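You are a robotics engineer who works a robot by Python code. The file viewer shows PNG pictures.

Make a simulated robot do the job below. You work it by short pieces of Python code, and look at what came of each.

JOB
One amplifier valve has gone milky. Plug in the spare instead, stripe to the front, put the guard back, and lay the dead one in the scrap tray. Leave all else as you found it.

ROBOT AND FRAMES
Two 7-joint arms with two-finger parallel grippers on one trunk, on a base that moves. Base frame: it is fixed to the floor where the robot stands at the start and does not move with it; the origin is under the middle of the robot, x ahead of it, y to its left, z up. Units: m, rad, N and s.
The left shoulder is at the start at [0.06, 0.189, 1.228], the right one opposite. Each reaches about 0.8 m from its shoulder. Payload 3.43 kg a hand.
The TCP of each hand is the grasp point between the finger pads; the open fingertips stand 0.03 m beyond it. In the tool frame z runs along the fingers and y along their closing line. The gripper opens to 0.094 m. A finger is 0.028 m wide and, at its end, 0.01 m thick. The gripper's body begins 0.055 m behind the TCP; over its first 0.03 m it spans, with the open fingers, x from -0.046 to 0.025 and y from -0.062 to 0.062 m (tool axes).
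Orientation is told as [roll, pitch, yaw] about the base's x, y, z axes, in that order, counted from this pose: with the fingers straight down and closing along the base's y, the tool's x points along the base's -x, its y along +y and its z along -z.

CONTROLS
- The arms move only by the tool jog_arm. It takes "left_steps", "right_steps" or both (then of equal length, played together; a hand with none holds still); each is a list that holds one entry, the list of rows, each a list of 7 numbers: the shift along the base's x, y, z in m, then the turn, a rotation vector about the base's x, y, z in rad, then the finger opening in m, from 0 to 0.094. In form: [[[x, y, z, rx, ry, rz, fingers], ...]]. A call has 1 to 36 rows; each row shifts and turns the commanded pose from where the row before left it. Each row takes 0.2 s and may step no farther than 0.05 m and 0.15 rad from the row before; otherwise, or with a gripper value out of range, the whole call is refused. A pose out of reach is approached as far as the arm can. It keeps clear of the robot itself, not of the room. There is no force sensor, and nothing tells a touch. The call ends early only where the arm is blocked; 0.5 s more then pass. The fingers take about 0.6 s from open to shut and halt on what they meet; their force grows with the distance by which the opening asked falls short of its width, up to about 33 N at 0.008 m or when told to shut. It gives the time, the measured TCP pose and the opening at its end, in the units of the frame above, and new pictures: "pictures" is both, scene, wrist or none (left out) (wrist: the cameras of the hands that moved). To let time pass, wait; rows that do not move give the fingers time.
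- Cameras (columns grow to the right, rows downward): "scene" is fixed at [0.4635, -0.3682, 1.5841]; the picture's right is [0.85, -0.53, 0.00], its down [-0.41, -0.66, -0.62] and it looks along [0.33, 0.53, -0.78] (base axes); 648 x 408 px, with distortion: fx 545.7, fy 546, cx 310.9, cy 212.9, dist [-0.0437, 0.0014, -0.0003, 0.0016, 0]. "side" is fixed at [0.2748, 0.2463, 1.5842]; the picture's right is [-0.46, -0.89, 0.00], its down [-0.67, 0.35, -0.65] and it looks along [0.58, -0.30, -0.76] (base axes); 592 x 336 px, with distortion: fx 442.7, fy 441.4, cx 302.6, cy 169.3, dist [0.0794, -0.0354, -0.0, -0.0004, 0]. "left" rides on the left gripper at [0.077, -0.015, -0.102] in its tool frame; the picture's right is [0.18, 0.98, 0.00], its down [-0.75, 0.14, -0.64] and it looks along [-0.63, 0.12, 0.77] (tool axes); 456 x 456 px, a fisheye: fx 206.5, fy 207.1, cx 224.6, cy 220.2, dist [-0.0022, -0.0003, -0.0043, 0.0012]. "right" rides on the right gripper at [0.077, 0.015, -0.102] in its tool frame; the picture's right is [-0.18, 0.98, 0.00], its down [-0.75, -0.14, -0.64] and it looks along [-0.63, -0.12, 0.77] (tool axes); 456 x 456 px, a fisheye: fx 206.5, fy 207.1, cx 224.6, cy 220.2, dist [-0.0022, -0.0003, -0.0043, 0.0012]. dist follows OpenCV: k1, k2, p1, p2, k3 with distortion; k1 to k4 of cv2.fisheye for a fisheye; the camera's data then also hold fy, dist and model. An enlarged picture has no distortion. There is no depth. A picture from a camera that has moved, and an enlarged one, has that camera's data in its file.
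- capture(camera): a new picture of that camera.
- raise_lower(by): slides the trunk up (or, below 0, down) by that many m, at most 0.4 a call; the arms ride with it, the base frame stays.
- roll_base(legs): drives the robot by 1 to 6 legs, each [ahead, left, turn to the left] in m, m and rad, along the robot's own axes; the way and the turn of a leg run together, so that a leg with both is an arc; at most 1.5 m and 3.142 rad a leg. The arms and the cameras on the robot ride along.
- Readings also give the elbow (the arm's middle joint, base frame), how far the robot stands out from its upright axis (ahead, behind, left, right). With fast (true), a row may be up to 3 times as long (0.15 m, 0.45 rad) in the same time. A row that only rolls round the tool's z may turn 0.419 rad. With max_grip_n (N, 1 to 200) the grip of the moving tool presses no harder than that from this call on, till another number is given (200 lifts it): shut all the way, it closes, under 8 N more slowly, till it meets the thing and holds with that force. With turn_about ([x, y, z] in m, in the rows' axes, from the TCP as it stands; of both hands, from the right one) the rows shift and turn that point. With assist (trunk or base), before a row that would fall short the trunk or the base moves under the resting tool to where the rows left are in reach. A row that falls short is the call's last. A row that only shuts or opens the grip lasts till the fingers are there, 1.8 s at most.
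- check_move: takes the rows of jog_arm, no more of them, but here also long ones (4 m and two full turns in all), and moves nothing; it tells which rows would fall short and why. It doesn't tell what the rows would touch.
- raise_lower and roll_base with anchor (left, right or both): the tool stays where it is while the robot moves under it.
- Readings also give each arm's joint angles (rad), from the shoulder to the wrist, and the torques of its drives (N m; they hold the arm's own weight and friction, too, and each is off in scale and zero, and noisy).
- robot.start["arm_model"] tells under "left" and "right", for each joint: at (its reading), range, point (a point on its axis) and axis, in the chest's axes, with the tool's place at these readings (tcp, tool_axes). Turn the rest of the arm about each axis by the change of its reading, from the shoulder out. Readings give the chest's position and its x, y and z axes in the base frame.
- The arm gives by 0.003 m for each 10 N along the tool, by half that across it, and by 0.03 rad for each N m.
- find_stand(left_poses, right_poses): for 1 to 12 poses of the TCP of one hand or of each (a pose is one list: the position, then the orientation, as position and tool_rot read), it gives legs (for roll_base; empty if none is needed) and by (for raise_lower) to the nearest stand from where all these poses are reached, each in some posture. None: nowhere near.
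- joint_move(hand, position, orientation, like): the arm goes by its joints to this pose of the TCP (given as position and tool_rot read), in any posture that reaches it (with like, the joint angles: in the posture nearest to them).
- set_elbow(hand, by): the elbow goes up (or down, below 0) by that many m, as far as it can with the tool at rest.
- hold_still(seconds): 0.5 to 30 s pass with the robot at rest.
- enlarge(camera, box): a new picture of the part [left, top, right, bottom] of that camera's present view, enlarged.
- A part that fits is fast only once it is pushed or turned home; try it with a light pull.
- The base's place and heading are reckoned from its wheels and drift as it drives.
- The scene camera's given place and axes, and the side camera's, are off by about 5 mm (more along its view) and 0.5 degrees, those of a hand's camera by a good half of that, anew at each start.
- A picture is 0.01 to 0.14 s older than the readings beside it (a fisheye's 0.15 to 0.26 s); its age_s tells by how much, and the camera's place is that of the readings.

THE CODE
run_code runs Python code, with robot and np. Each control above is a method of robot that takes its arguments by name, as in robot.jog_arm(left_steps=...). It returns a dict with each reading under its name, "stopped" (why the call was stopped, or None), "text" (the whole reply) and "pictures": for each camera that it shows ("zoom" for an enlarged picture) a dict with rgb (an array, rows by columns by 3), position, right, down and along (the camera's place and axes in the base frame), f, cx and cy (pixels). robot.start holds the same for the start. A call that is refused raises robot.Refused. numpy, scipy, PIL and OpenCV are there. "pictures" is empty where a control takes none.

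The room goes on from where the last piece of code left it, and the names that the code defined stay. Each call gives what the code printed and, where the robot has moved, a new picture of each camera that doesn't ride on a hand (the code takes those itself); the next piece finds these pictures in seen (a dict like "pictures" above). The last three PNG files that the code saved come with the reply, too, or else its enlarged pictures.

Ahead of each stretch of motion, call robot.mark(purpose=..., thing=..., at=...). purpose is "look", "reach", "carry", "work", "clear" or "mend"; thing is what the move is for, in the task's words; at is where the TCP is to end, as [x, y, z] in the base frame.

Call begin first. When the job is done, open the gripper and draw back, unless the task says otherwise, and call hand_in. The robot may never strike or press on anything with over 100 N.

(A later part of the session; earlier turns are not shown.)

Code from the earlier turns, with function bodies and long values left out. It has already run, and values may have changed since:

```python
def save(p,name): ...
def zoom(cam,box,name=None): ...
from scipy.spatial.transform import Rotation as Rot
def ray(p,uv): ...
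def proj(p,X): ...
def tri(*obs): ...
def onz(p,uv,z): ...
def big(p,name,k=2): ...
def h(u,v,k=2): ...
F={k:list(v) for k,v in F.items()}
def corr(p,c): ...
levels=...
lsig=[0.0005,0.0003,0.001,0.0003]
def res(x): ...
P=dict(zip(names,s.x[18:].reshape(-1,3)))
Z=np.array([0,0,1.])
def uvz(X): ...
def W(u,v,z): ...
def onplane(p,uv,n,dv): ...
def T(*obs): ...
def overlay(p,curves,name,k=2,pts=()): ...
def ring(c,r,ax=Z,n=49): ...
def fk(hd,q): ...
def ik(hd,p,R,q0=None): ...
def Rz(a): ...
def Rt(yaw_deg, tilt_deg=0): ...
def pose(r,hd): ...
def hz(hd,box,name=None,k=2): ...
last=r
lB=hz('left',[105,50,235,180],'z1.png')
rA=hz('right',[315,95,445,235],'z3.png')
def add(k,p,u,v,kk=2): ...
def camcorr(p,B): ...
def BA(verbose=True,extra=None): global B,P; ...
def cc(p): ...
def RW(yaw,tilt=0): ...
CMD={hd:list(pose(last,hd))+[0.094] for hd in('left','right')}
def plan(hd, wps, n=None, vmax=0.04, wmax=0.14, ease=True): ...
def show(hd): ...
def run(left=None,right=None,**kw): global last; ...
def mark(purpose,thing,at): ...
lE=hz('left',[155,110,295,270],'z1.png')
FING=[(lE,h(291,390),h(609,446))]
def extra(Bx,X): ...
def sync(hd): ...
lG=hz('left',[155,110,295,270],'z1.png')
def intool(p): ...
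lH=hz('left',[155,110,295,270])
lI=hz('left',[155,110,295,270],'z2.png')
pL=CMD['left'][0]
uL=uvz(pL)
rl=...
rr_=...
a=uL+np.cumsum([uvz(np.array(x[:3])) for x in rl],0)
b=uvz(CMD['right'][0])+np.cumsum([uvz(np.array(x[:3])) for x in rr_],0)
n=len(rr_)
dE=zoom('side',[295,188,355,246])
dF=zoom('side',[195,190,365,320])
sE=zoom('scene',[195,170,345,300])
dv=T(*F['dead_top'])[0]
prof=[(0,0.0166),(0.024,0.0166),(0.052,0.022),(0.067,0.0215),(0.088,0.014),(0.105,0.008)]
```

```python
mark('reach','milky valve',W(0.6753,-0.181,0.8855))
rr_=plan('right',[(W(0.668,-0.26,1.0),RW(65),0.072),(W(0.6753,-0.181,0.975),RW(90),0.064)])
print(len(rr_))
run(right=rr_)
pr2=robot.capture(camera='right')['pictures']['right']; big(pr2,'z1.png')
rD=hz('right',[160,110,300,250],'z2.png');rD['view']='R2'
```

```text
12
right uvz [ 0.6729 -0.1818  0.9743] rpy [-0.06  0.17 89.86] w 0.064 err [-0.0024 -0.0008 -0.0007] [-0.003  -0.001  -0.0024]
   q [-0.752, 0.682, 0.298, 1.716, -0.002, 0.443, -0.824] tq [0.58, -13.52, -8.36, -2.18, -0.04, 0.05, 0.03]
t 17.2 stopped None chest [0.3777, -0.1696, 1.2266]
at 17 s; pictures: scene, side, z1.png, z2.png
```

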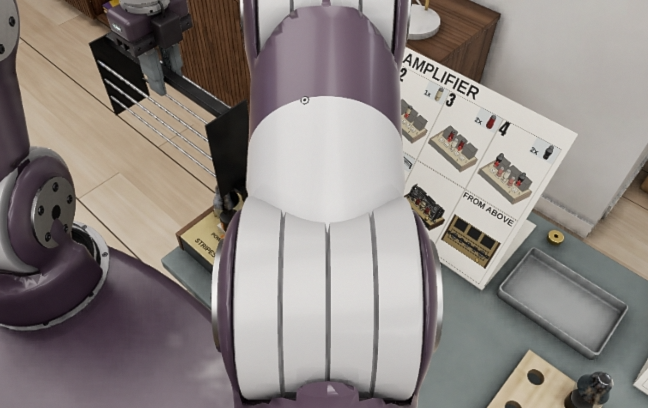

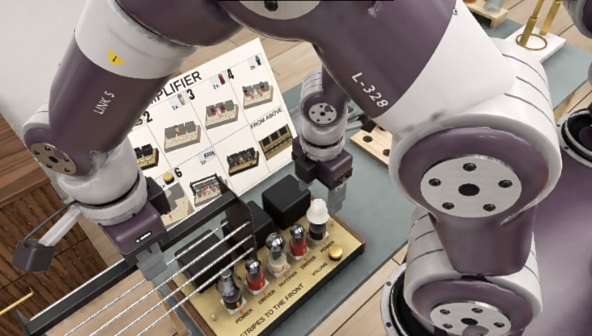

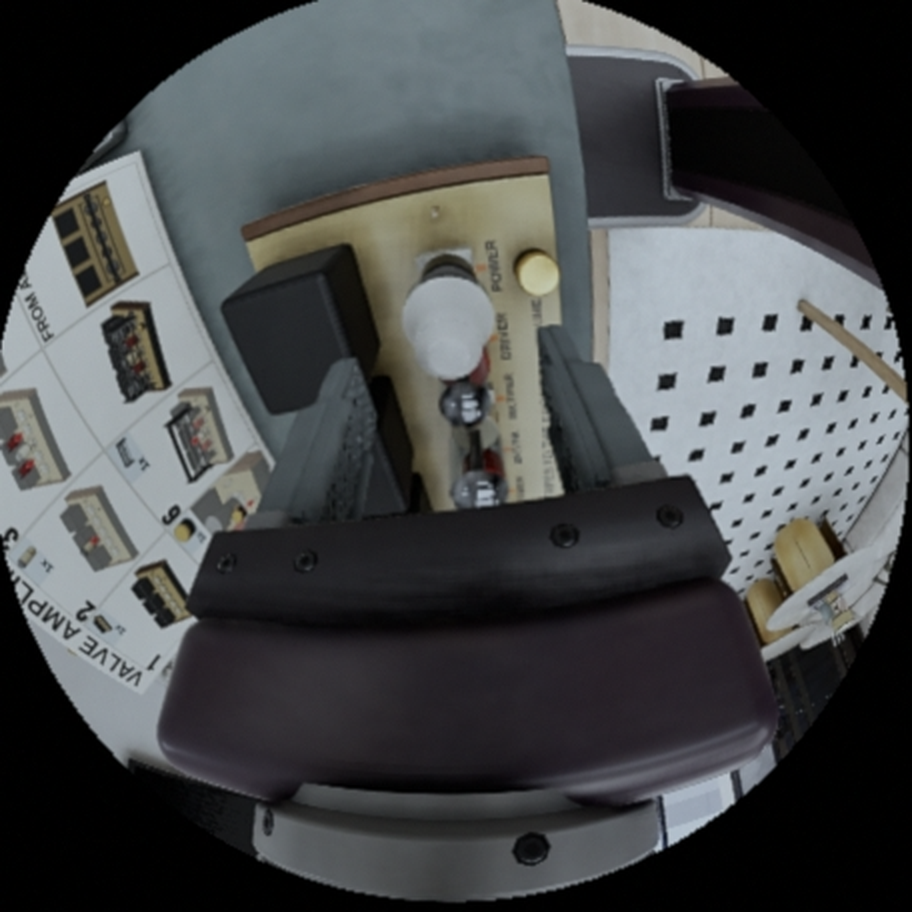

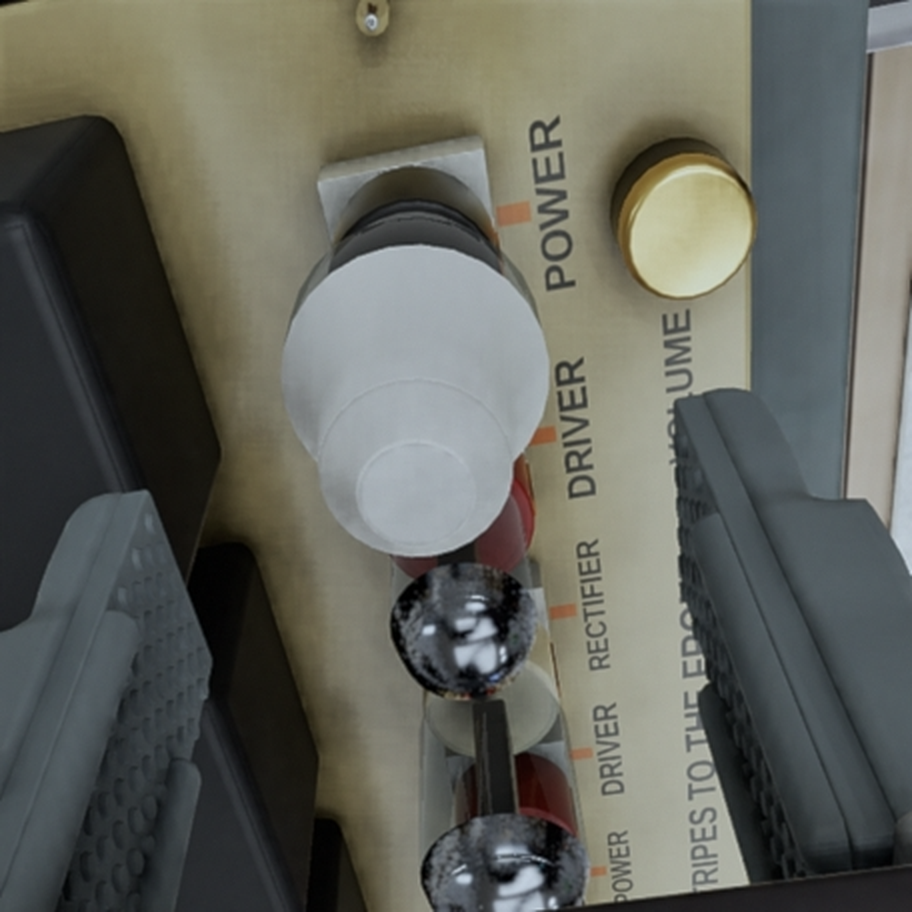

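```python
add('dead_top',rD,416,494);add('pinR',rD,372,21);add('markPR',rD,514,213);add('markDR',rD,541,435);add('markRect',rD,564,611);add('markDL',rD,581,753)
add('sock_fr',rD,484,147)
FING.append((rD,h(148,490),h(675,400)))
def extra(Bx,X):
    out=[]
    for p,a,b in FING:
        c=camcorr(p,Bx);t,R=p['tool']
        A=onplane(c,a,R[:,2],(t+R[:,2]*0.03)@R[:,2]);Bq=onplane(c,b,R[:,2],(t+R[:,2]*0.03)@R[:,2])
        m=R.T@((A+Bq)/2-t);out+=[m[1]/0.0005,(m[0]-0.0138)/0.0008]
    return out
BA(extra=extra)
ct=intool(rD);a,b=onz(ct,h(148,490),0.03),onz(ct,h(675,400),0.03);print(a,b)
for k in('dead_top','pinR','markPR','sock_fr','spare_top','rack_h1','rack_h2','rack_h3'):print(k,uvz(P[k]))
t,R=rD['tool'];print('valve top in tool',R.T@(P['dead_top']-t), onz(ct,h(416,494),(R.T@(P['dead_top']-t))[2]))
```

```text
resid gR_back_top right R1 [ 2.874  -0.8817]
cost 44.74904218919211 sd [0.0006 0.0007 0.0011]
scene [ 0.0023  0.0013 -0.0012  0.0026  0.0065  0.0046]
side [ 0.0038  0.0037  0.0047  0.001  -0.0023 -0.0021]
left [ 0.0037 -0.0027  0.0003  0.0056 -0.0045 -0.0011]
right [-0.0029  0.0008 -0.0017  0.0001 -0.0008 -0.003 ]
drift [-0.0025  0.0018  0.      0.      0.     -0.0018]
L0 [-0.0001 -0.      0.      0.0003  0.     -0.0003]
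L1 [-0.0008  0.0001  0.0008 -0.0005  0.0005  0.0006]
L2 [ 0.0001 -0.0007 -0.0009 -0.0003  0.0003 -0.0005]
R1 [-0.0003  0.0004  0.0004  0.0006  0.0001  0.0002]
R2 [ 0.0006  0.0002 -0.0003  0.     -0.0008 -0.    ]
yaw deck 15.076910214230324 guard 15.077263111432831
[ 0.0141 -0.0331  0.03  ] [0.0142 0.033  0.03  ]
dead_top [ 0.6744 -0.1818  0.9299]
pinR [ 0.6745 -0.2253  0.8322]
markPR [ 0.6529 -0.1819  0.8118]
sock_fr [ 0.6576 -0.1989  0.8237]
spare_top [ 0.8192 -0.5696  0.8767]
rack_h1 [ 0.8186 -0.5029  0.7713]
rack_h2 [ 0.7519 -0.5029  0.7714]
rack_h3 [ 0.6853 -0.5031  0.7714]
valve top in tool [-0.0001 -0.0014  0.0444] [-0.0003 -0.0013  0.0444]
at 17 s; pictures: none, as the robot has not moved
```

```python
sync('right')
rows=plan('right',[(W(0.6743,-0.1818,0.94),RW(90),0.062),(W(0.6743,-0.1818,0.8845),None,0.060)],n=5)
run(right=rows)
rE=hz('right',[160,130,300,270],'z1.png');rE['view']='R3'
dG=zoom('side',[290,180,360,246]);dG['cam']='side';big(dG,'z2.png')
ct=intool(rE);t,R=rE['tool'];ax=[R.T@(W(0.6744,-0.1818,0.8245+a)-t) for a,_ in prof];print(ax)
overlay(ct,[ring(c_,r) for c_,(a,r) in zip(ax,prof)],'z3.png')
```

```text
right uvz [ 0.675  -0.1825  0.8855] rpy [ 0.34 -0.11 90.32] w 0.0608 err [ 0.0007 -0.0007  0.001 ] [0.002  0.006  0.0056]
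   q [-0.744, 0.913, 0.356, 1.571, 0.019, 0.304, -0.86] tq [0.29, -14.11, -8.64, -1.97, -0.11, 0.11, 0.02]
t 18.9 stopped None chest [0.3778, -0.1696, 1.2266]
[array([-0.0006,  0.0002,  0.061 ]), array([-0.0006,  0.0003,  0.037 ]), array([-0.0007,  0.0005,  0.009 ]), array([-0.0007,  0.0006, -0.006 ]), array([-0.0007,  0.0007, -0.027 ]), array([-0.0008,  0.0008, -0.044 ])]
at 19 s; pictures: scene, side, z1.png, z2.png, z3.png
```

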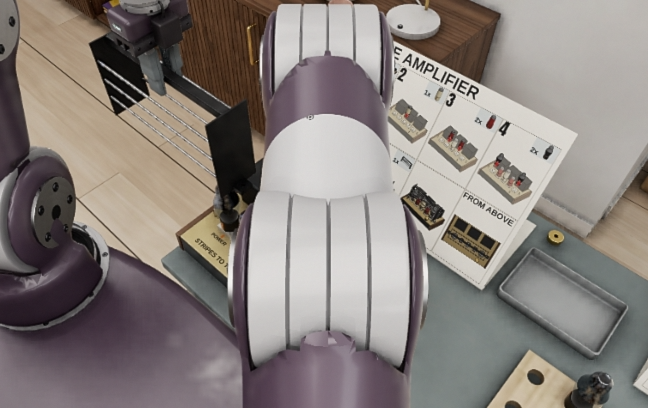

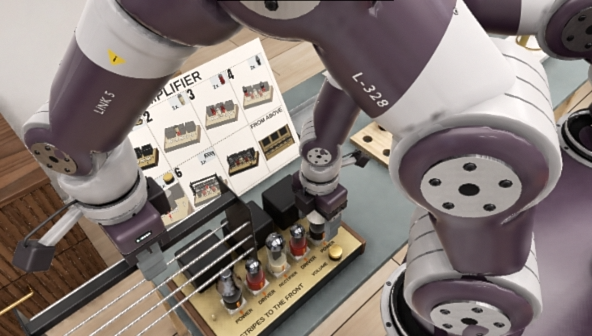

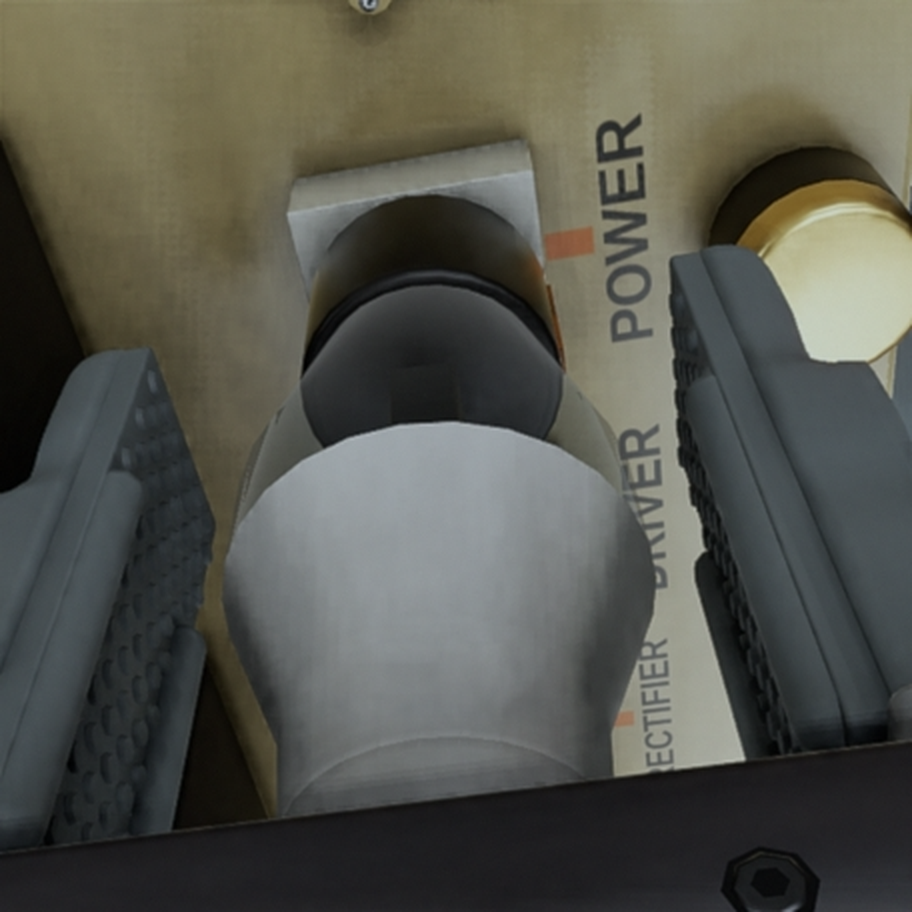

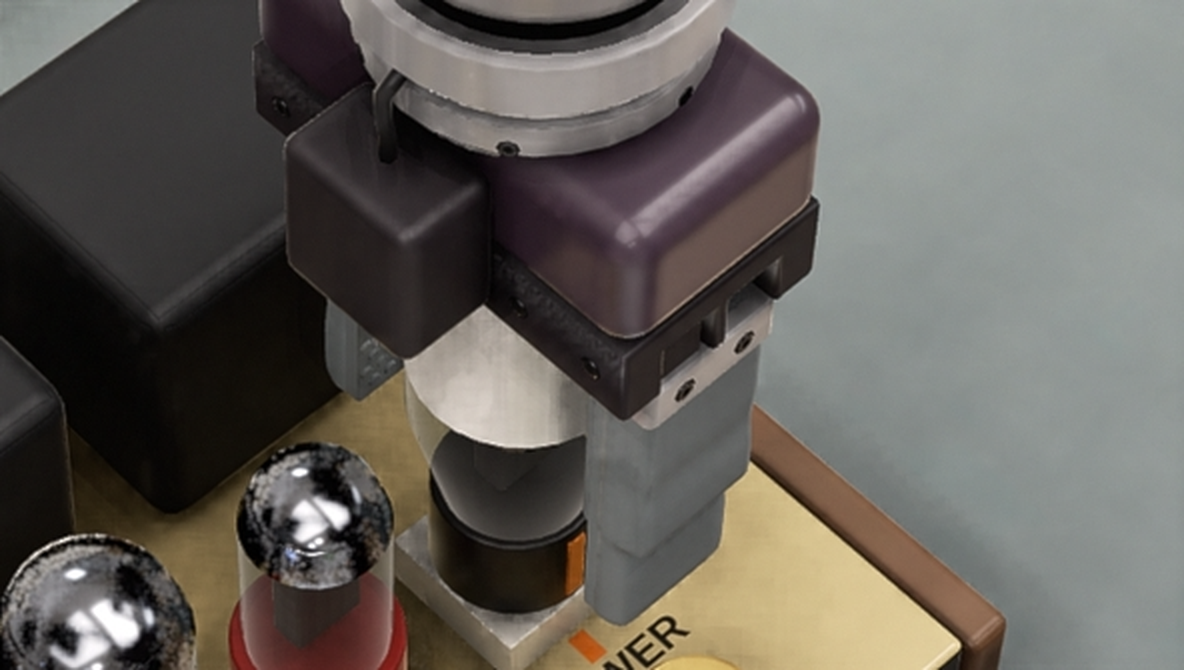

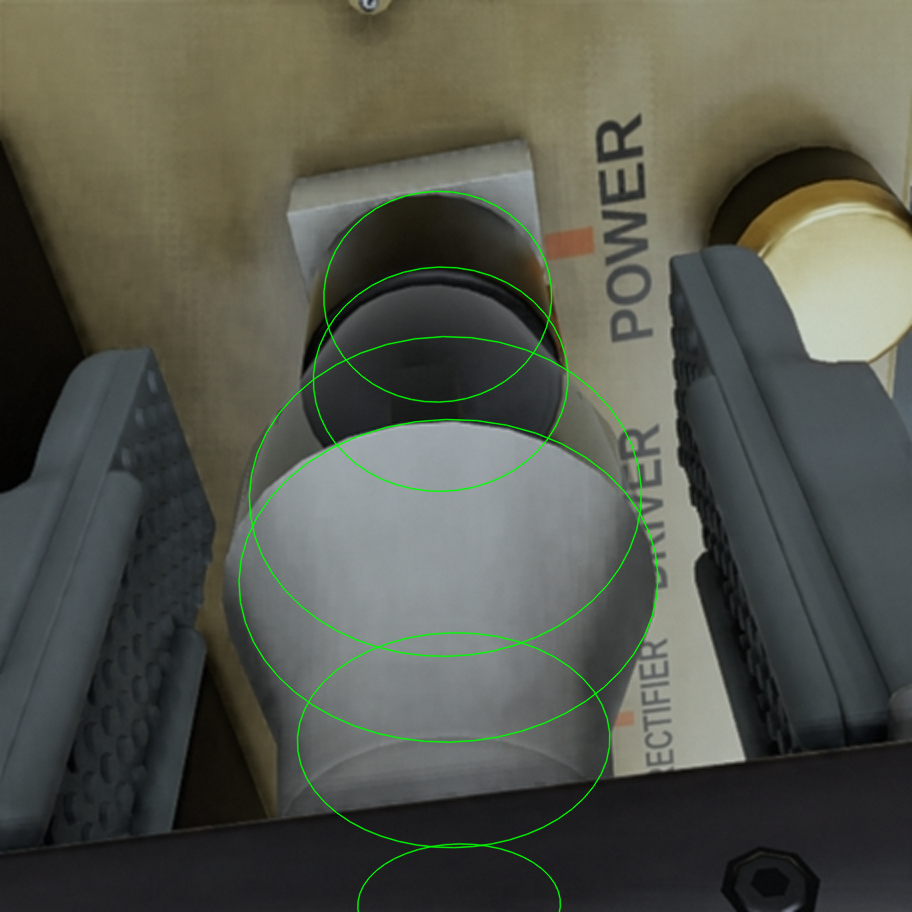

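```python
run(right=[[0,0,0,0,0,0,0.0]],max_grip_n=22)
DEAD0=dict(read=pose(last,'right'),cmd=[CMD['right'][0].copy(),CMD['right'][1].copy()])
BOX=[160,130,300,270]
rF=hz('right',BOX,'z1.png');rF['view']='R4'
BOX2=[195,145,255,205]
rF2=hz('right',BOX2);rF2['view']='R4'
dH=zoom('side',[295,205,345,250]);dH['cam']='side'
mark('work','milky valve',W(0.6744,-0.1818,0.912))
run(right=[[0,0,dz,0,0,0,0.0] for dz in(0.002,0.003,0.004,0.005,0.006,0.007)])
rG=hz('right',BOX,'z2.png');rG['view']='R5'
dI=zoom('side',[295,195,345,245]);dI['cam']='side';big(dI,'z3.png')
```

```text
right uvz [ 0.6753 -0.1827  0.8855] rpy [ 0.4  -0.17 90.21] w 0.043 err [ 0.001  -0.0009  0.001 ] [0.003  0.007  0.0036]
   q [-0.742, 0.913, 0.356, 1.569, 0.017, 0.305, -0.859] tq [0.5, -14.42, -8.97, -2.44, -0.06, -0.1, -0.02]
t 19.9 stopped None chest [0.3778, -0.1696, 1.2266]
right uvz [ 0.6751 -0.183   0.9148] rpy [ 0.4  -0.17 90.26] w 0.0428 err [ 0.0008 -0.0012  0.0033] [0.003  0.007  0.0046]
   q [-0.742, 0.834, 0.347, 1.62, 0.016, 0.342, -0.859] tq [0.54, -13.93, -8.81, -2.29, -0.07, 0.11, 0.0]
t 21.5 stopped None chest [0.3776, -0.1697, 1.2266]
at 21 s; pictures: scene, side, z1.png, z2.png, z3.png
```

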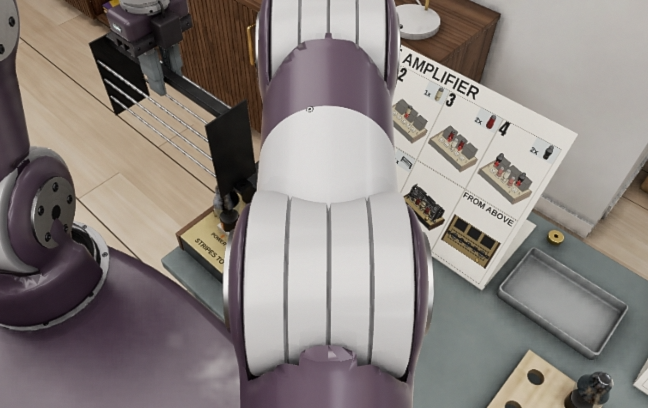

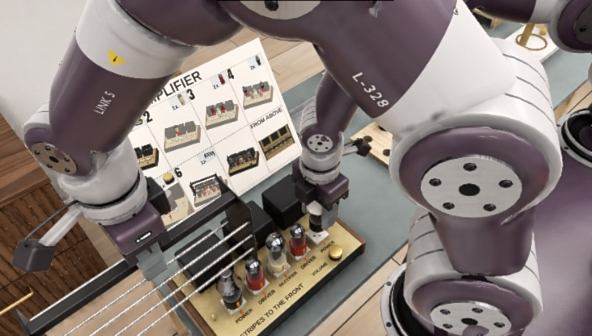

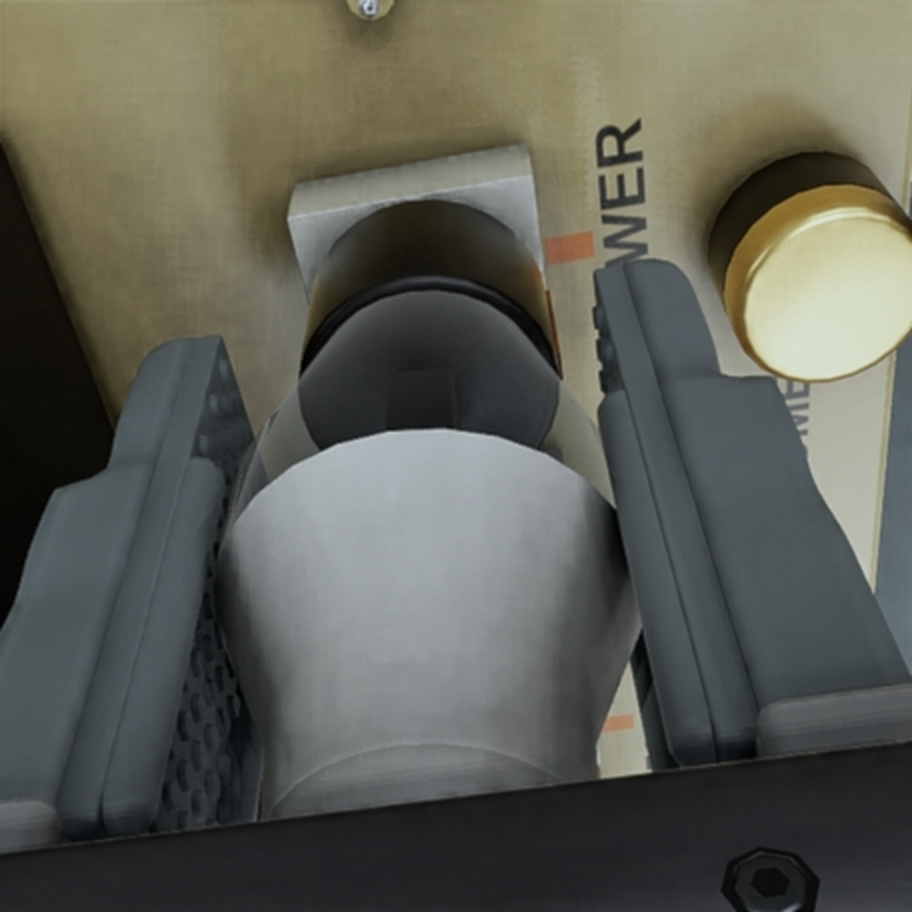

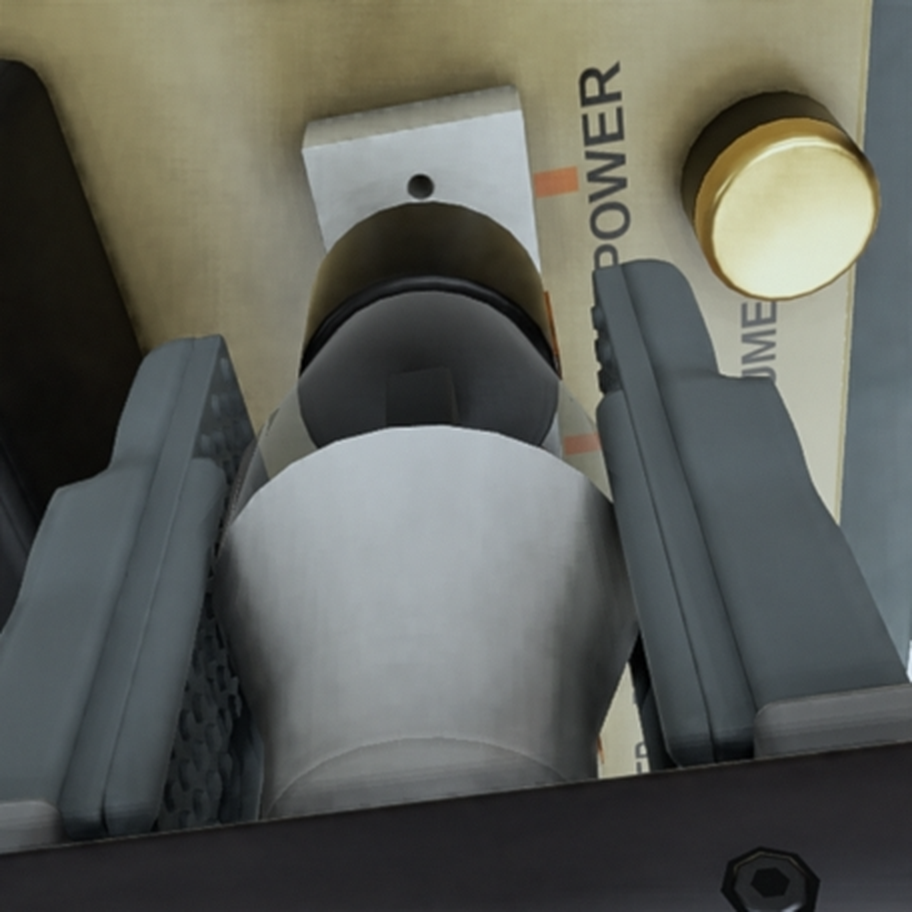

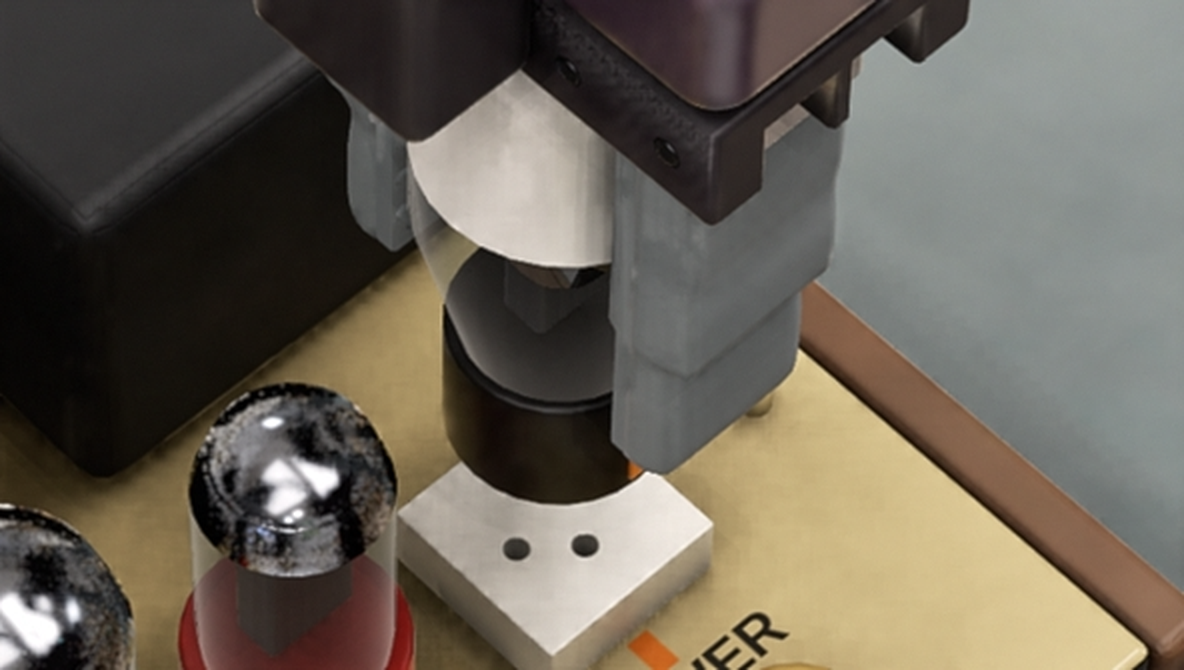

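```python
mark('carry','milky valve',W(0.6853,-0.503,0.832))
CMD['right'][0]=CMD['right'][0]+W(0.0008,-0.001,0.002)
rows=plan('right',[(W(0.675,-0.20,0.94),RW(86),None),(W(0.678,-0.30,0.945),RW(62),None),(W(0.6845,-0.47,0.905),RW(20),None),(W(0.6853,-0.503,0.862),RW(10),None)],vmax=0.036)
print(len(rows))
run(right=rows)
rH=hz('right',BOX,'z1.png');rH['view']='R6'
pr3=robot.capture(camera='right')['pictures']['right']; big(pr3,'z2.png')
dJ=zoom('side',[295,205,345,250]);dJ['cam']='side';big(dJ,'z3.png')
sJ=zoom('scene',[285,270,345,325]);sJ['cam']='scene'
```

```text
12
right uvz [ 0.6861 -0.502   0.861 ] rpy [-0.11 -0.17 10.51] w 0.0428 err [ 0.0008  0.001  -0.001 ] [-0.0014 -0.0033  0.0089]
   q [0.154, 0.792, 0.574, 1.775, 0.159, -0.005, -0.503] tq [0.39, -12.93, -6.7, -0.45, -0.02, 0.12, -0.02]
t 24.4 stopped None chest [0.3786, -0.1701, 1.2282]
at 24 s; pictures: scene, side, z1.png, z2.png, z3.png
```

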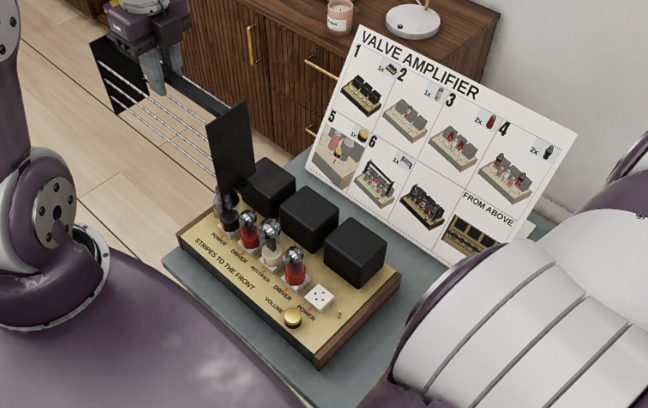

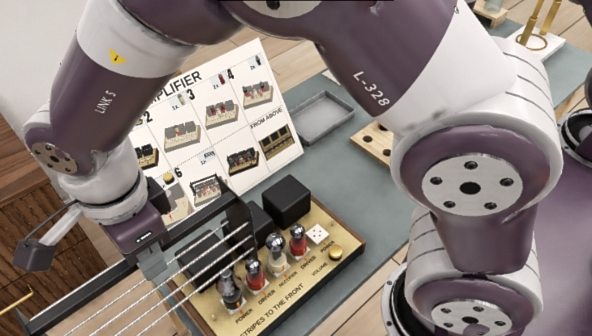

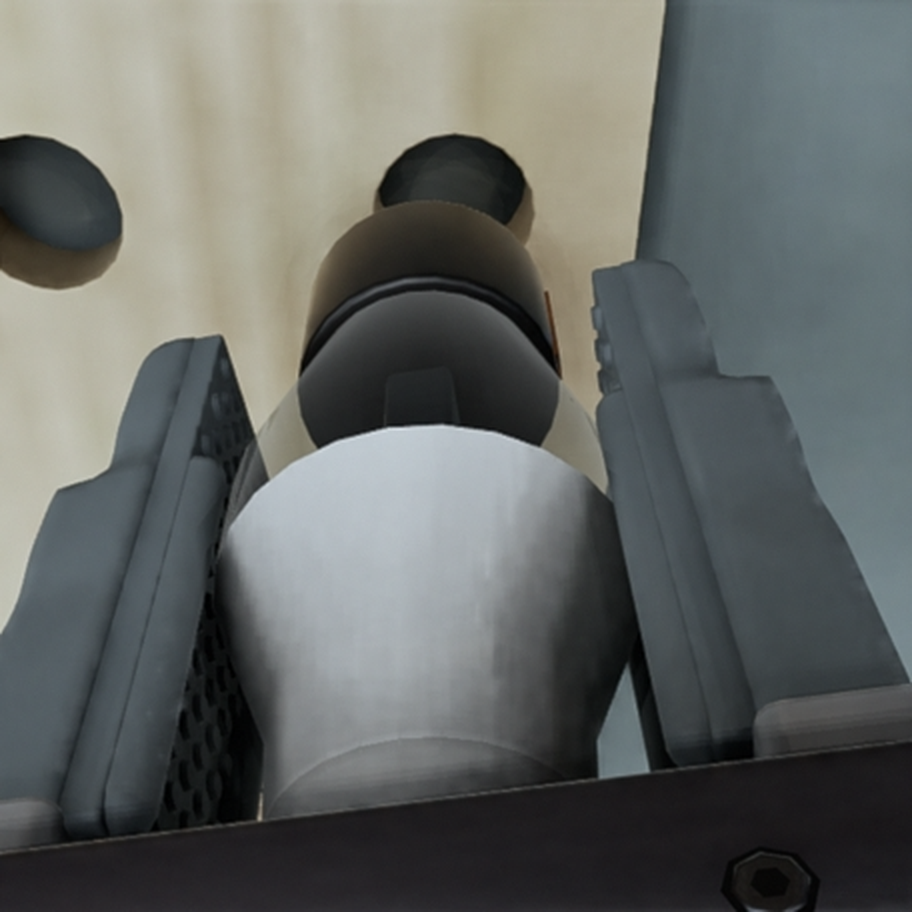

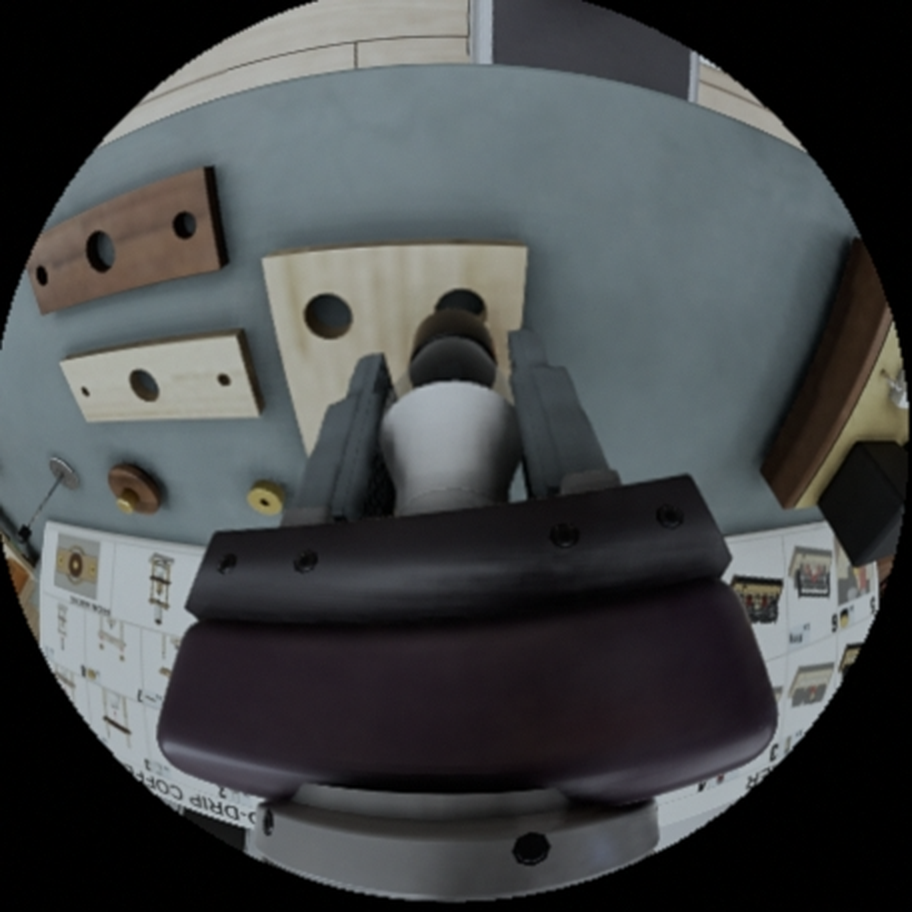

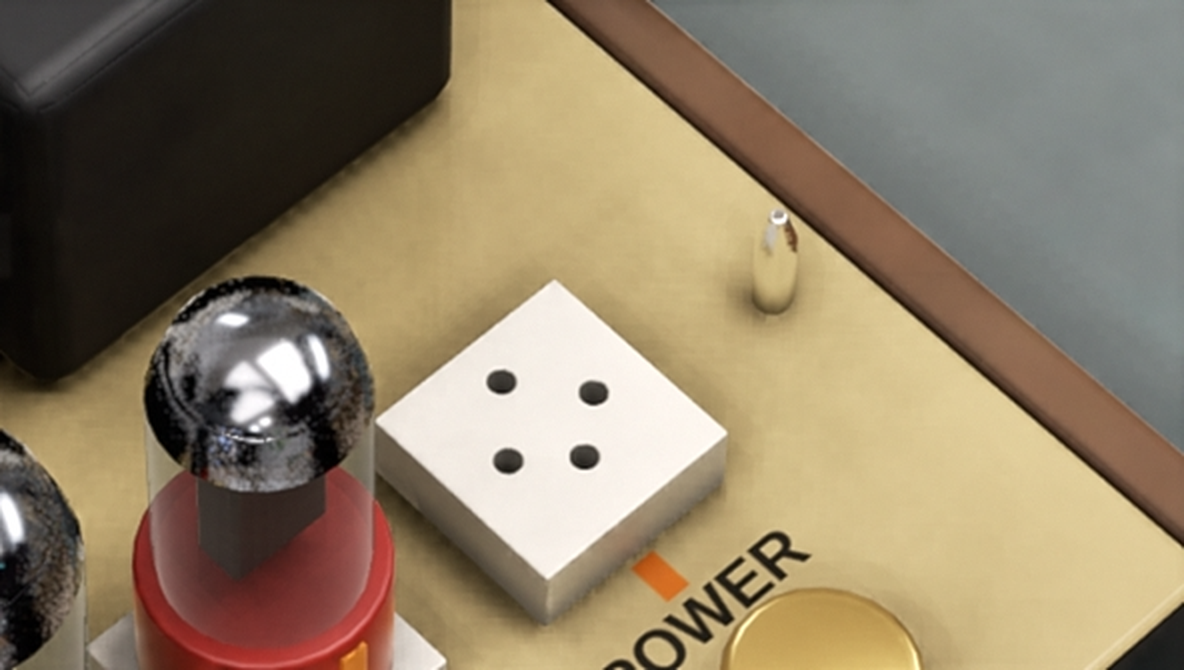

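```python
def meanmount(ps):
    qs=[intool(p) for p in ps]
    t=np.mean([q['position'] for q in qs],0);Rm=Rot.from_matrix([np.c_[q['right'],q['down'],q['along']] for q in qs]).mean().as_matrix()
    print(np.array([q['position'] for q in qs]));return t,Rm
MOUNT={'right':meanmount([rA,rD,rE,rF,rG,rH]),'left':meanmount([lB,lE,lG,lH,lI])}
def tcam(p):
    q=dict(p);t,Rm=MOUNT[p['cam']];q['position']=t.copy();q['right'],q['down'],q['along']=Rm.T;return q
ct=tcam(rH);print('tips',onz(ct,h(219,335),0.03),onz(ct,h(594,270),0.03))
t,R=rH['tool'];zh=(R.T@(P['rack_h3']-t));print('hole pred',zh,'seen',onz(ct,h(455,205),zh[2]))
cur=[ring(np.array([-0.0008,-0.0005,0.061-a]),r) for a,r in prof[:4]]+[ring(onz(ct,h(455,205),zh[2]),0.013)]
overlay(ct,cur,'z1.png')
for a in((502,381),(594,392),(508,460),(585,457)): print('hole',uvz(onz(cc(dJ),h(*a),0.824))-[0.6744,-0.1818,0])
for a in((555,280),(727,433),(549,582),(377,421)): print('corner',uvz(onz(cc(dJ),h(*a),0.824))-[0.6744,-0.1818,0])
```

```text
[[ 0.079   0.013  -0.1013]
 [ 0.0779  0.0135 -0.1019]
 [ 0.0784  0.0124 -0.1011]
 [ 0.0782  0.0124 -0.1013]
 [ 0.0781  0.0128 -0.0999]
 [ 0.0796  0.0105 -0.1022]]
[[ 0.0827 -0.011  -0.1012]
 [ 0.08   -0.0108 -0.0995]
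 [ 0.08   -0.0124 -0.0997]
 [ 0.08   -0.0122 -0.0998]
 [ 0.0802 -0.0114 -0.1003]]
tips [ 0.0153 -0.024   0.03  ] [0.0154 0.0212 0.03  ]
hole pred [ 0.0013 -0.0007  0.0896] seen [0.0021 0.0039 0.0896]
hole [ 0.0101 -0.0004  0.824 ]
hole [ 0.0003 -0.0084  0.824 ]
hole [0.0004 0.0078 0.824 ]
hole [-0.0064 -0.0003  0.824 ]
corner [ 0.0171 -0.0172  0.824 ]
corner [-0.0167 -0.0172  0.824 ]
corner [-0.0172  0.0169  0.824 ]
corner [0.017  0.0166 0.824 ]
at 24 s; pictures: z1.png
```

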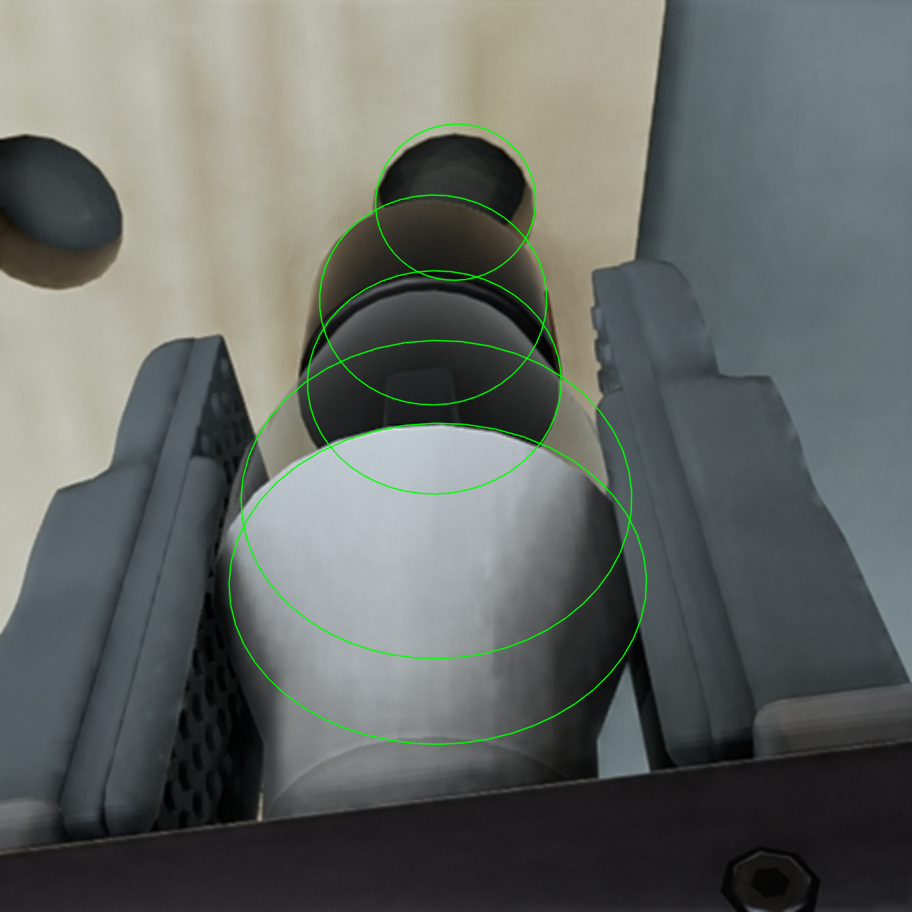

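```python
rH2=hz('right',[120,100,280,200],'z1.png');rH2['view']='R6'
print(rH['position'],rH2['position'])
c=cc(rH);print(uvz(onz(c,h(455,208),0.7714)),uvz(P['rack_h3']))
pr3['cam']='right';c=cc(pr3)
for k,a in(('rack_c2',(526,246)),('rack_c3',(262,257)),('rack_h6',(328,316))): print(k,uvz(onz(c,h(*a),0.7714)),uvz(P[k]))
def toolfromcam(p):
    c=cc(p);t,Rm=MOUNT[p['cam']];Rc=np.c_[c['right'],c['down'],c['along']];R=Rc@Rm.T;return c['position']-R@t,R
for p in(rA,rD,rE,rF,rG,rH):
    t,R=toolfromcam(p);print(uvz(t),uvz(t-p['tool'][0]),uvz(Rot.from_matrix(R@p['tool'][1].T).as_rotvec()))
```

```text
[ 0.7162 -0.3279  0.9611] [ 0.7162 -0.3279  0.9611]
[ 0.6832 -0.5008  0.7714] [ 0.6853 -0.5031  0.7714]
rack_c2 [ 0.6486 -0.4716  0.7714] [ 0.6513 -0.4724  0.7712]
rack_c3 [ 0.6486 -0.5992  0.7714] [ 0.6515 -0.5996  0.7713]
rack_h6 [ 0.6837 -0.5687  0.7714] [ 0.6854 -0.5697  0.7714]
[ 0.6317 -0.4216  1.0077] [-0.0003  0.0005  0.0002] [ 0.0013 -0.0025 -0.001 ]
[ 0.6716 -0.1811  0.975 ] [-0.0013  0.0007  0.0007] [0.0011 0.0015 0.001 ]
[ 0.675  -0.1823  0.8853] [ 0.0001  0.0002 -0.0002] [ 0.0004 -0.     -0.0009]
[ 0.6754 -0.1825  0.8854] [ 0.      0.0002 -0.0001] [-0.0014 -0.0006  0.0012]
[ 0.6749 -0.1826  0.9134] [-0.0002  0.0005 -0.0014] [ 0.0002 -0.0023  0.0004]
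[ 0.6851 -0.5041  0.8617] [-0.001  -0.0021  0.0007] [-0.0002  0.0029 -0.0006]
at 24 s; pictures: z1.png
```

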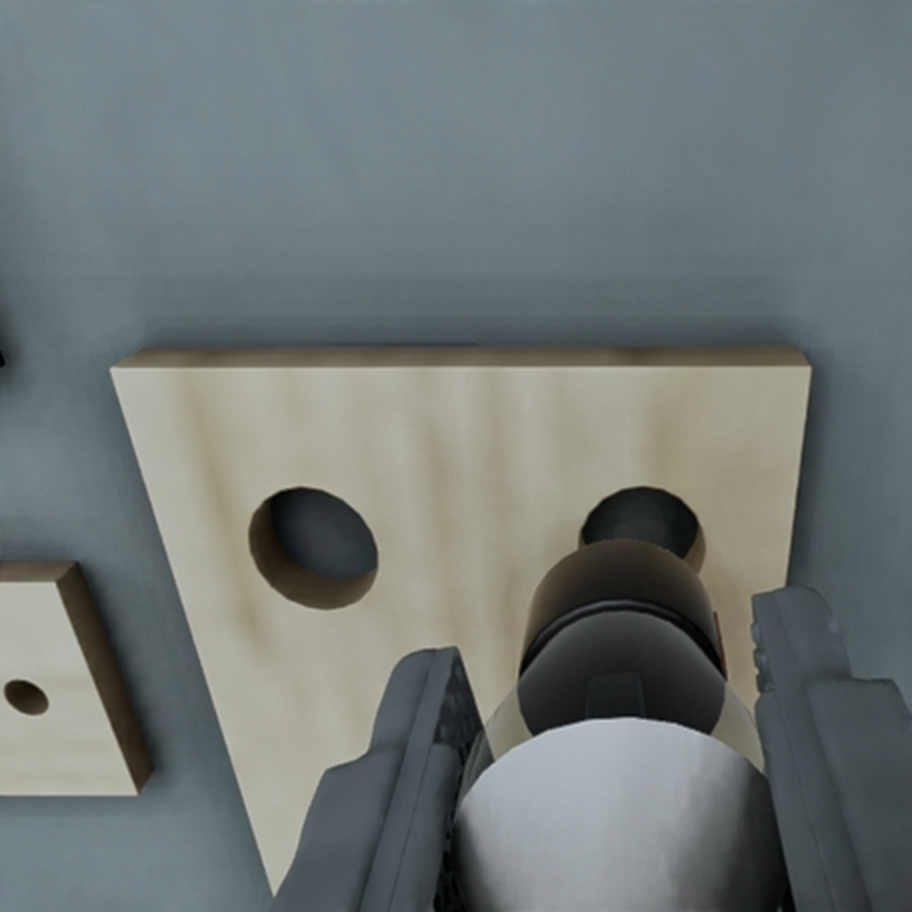

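```python
MOUNT['right']=(MOUNT['right'][0]+np.array([-0.0012,0.0014,0]),MOUNT['right'][1])
ct=tcam(rH2);hole=onz(ct,h(642,548),0.089);print(hole, onz(tcam(rH),h(455,212),0.089))
vb=np.array([-0.0027,0.0001,0.061])
overlay(tcam(rH),[ring(vb-Z*a,r) for a,r in prof[:4]]+[ring(hole,0.013)],'z1.png')
t,R=pose(last,'right');d=R@(hole-vb);print(uvz(d))
c0=CMD['right'][0]
rows=plan('right',[(c0+np.array([d[0],d[1],-0.012]),None,None),(c0+np.array([d[0],d[1],d[2]+0.0005]),None,None)],n=5)
run(right=rows)
rI=hz('right',[120,100,280,200],'z2.png');rI['view']='R7'
```

```text
[0.    0.005 0.089] [-0.      0.0051  0.089 ]
[-0.0035  0.0043 -0.028 ]
right uvz [ 0.6815 -0.4989  0.8346] rpy [-0.11 -0.06 10.51] w 0.0428 err [-0.0002 -0.0002  0.0001] [-0.0018 -0.0013  0.0089]
   q [0.138, 0.796, 0.738, 1.614, 0.14, -0.009, -0.468] tq [0.3, -12.85, -6.67, -0.37, -0.12, 0.04, 0.04]
t 25.7 stopped None chest [0.3786, -0.1702, 1.2282]
at 26 s; pictures: scene, side, z1.png, z2.png
```

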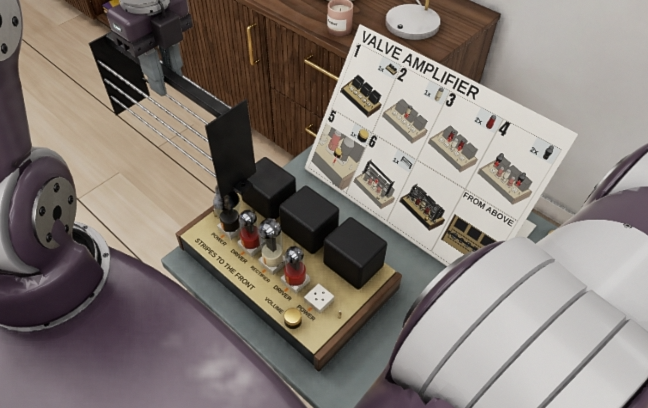

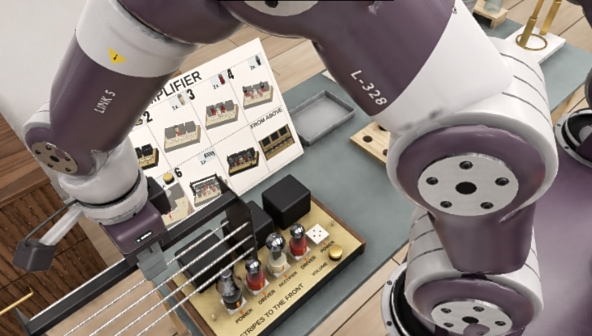

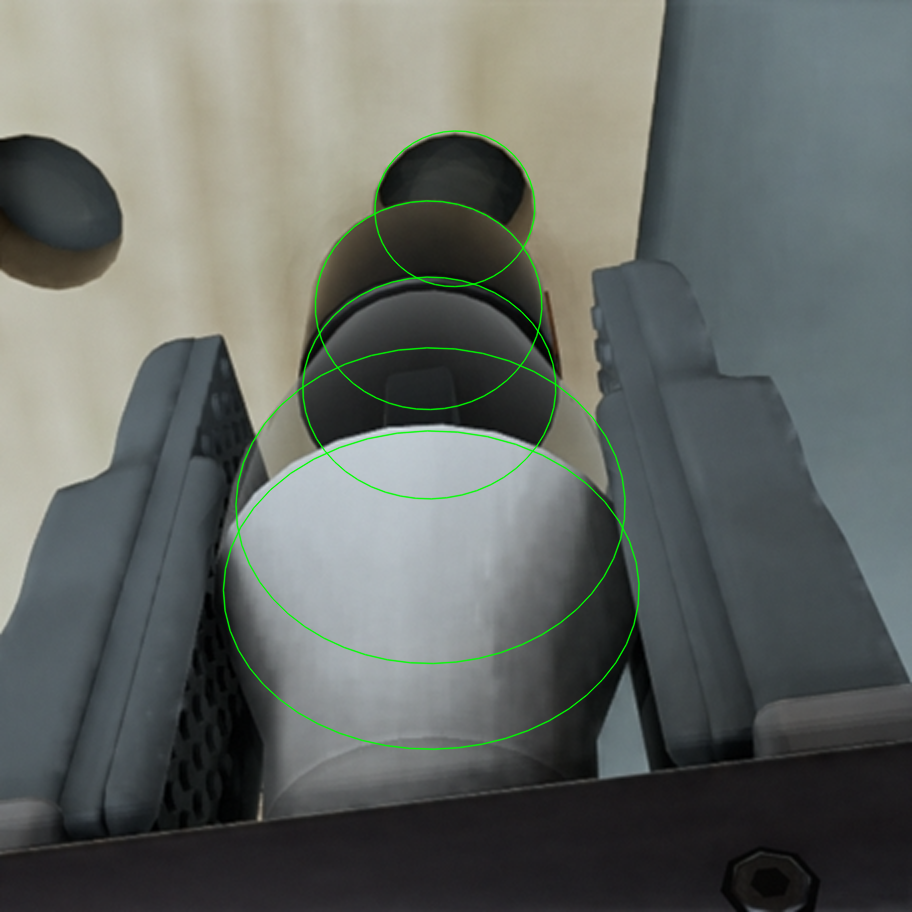

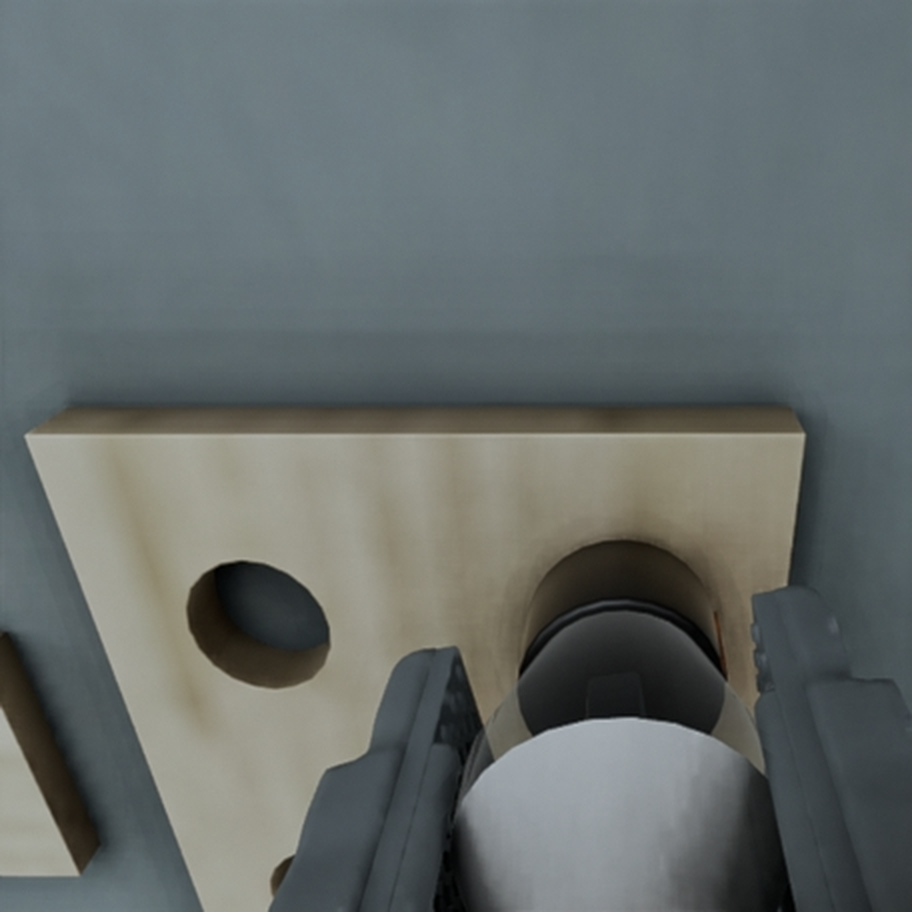

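```python
add('rack_c2',rH2,811,366);add('rack_c3',rH2,110,368);add('rack_h6',rH2,314,548)
add('rack_c2',rI,805,434);add('rack_c3',rI,25,434);add('rack_h6',rI,259,624)
add('sock_fr',rE,532,169);add('markPR',rE,570,244);add('sock_br',rE,288,212);add('sock_br',rD,317,182);add('sock_br',dJ,555,280);add('sock_fr',dJ,727,433)
add('sock_fr',rG,522,110);add('sock_br',rG,303,150);add('markPR',rG,556,182);add('markPR',dJ,660,576);add('pinR',dJ,779,216)
levels.append(['sock_fr','sock_br']);lsig.append(0.0003)
FING+= [(rE,h(151,348),h(670,257)),(rH,h(219,335),h(594,270))]
BA(extra=extra,verbose=False)
for k in('dead_top','sock_fr','sock_br','markPR','spare_top','rack_h1','rack_h2','rack_h3','rack_h6','rack_c2','rack_c3'):print(k,uvz(P[k]))
MOUNT['right']=meanmount([rA,rD,rE,rG,rH,rI])
ct=tcam(rH);print('tips',onz(ct,h(219,335),0.03),onz(ct,h(594,270),0.03))
for p,ks in((rI,'rack_h3'),(rE,'sock_fr')):
    t,R=toolfromcam(p);print(uvz(t),R.T@(P[ks]-t))
```

```text
resid gR_back_top right R1 [ 2.905 -0.868]
cost 61.61663784536097 sd [0.0005 0.0007 0.0009]
yaw deck 15.025796024543144 guard 15.019436581543948
dead_top [ 0.6738 -0.1812  0.9309]
sock_fr [ 0.6571 -0.198   0.8259]
sock_br [ 0.6909 -0.1981  0.826 ]
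markPR [ 0.6524 -0.1811  0.8138]
spare_top [ 0.8171 -0.5659  0.8784]
rack_h1 [ 0.8162 -0.4995  0.7742]
rack_h2 [ 0.7501 -0.4994  0.7742]
rack_h3 [ 0.6841 -0.4995  0.7743]
rack_h6 [ 0.6839 -0.5651  0.7743]
rack_c2 [ 0.6504 -0.4689  0.7742]
rack_c3 [ 0.6505 -0.595   0.7742]
[[ 0.0785  0.0148 -0.1008]
 [ 0.077   0.014  -0.1017]
 [ 0.0773  0.0137 -0.101 ]
 [ 0.0777  0.014  -0.0993]
 [ 0.0781  0.0125 -0.1019]
 [ 0.0774  0.0138 -0.1015]]
tips [ 0.0143 -0.0225  0.03  ] [0.0144 0.0226 0.03  ]
[ 0.6819 -0.4989  0.8351] [-0.0019 -0.0009  0.0609]
[ 0.6751 -0.182   0.8855] [0.016  0.0178 0.0596]
at 26 s; pictures: none, as the robot has not moved
```

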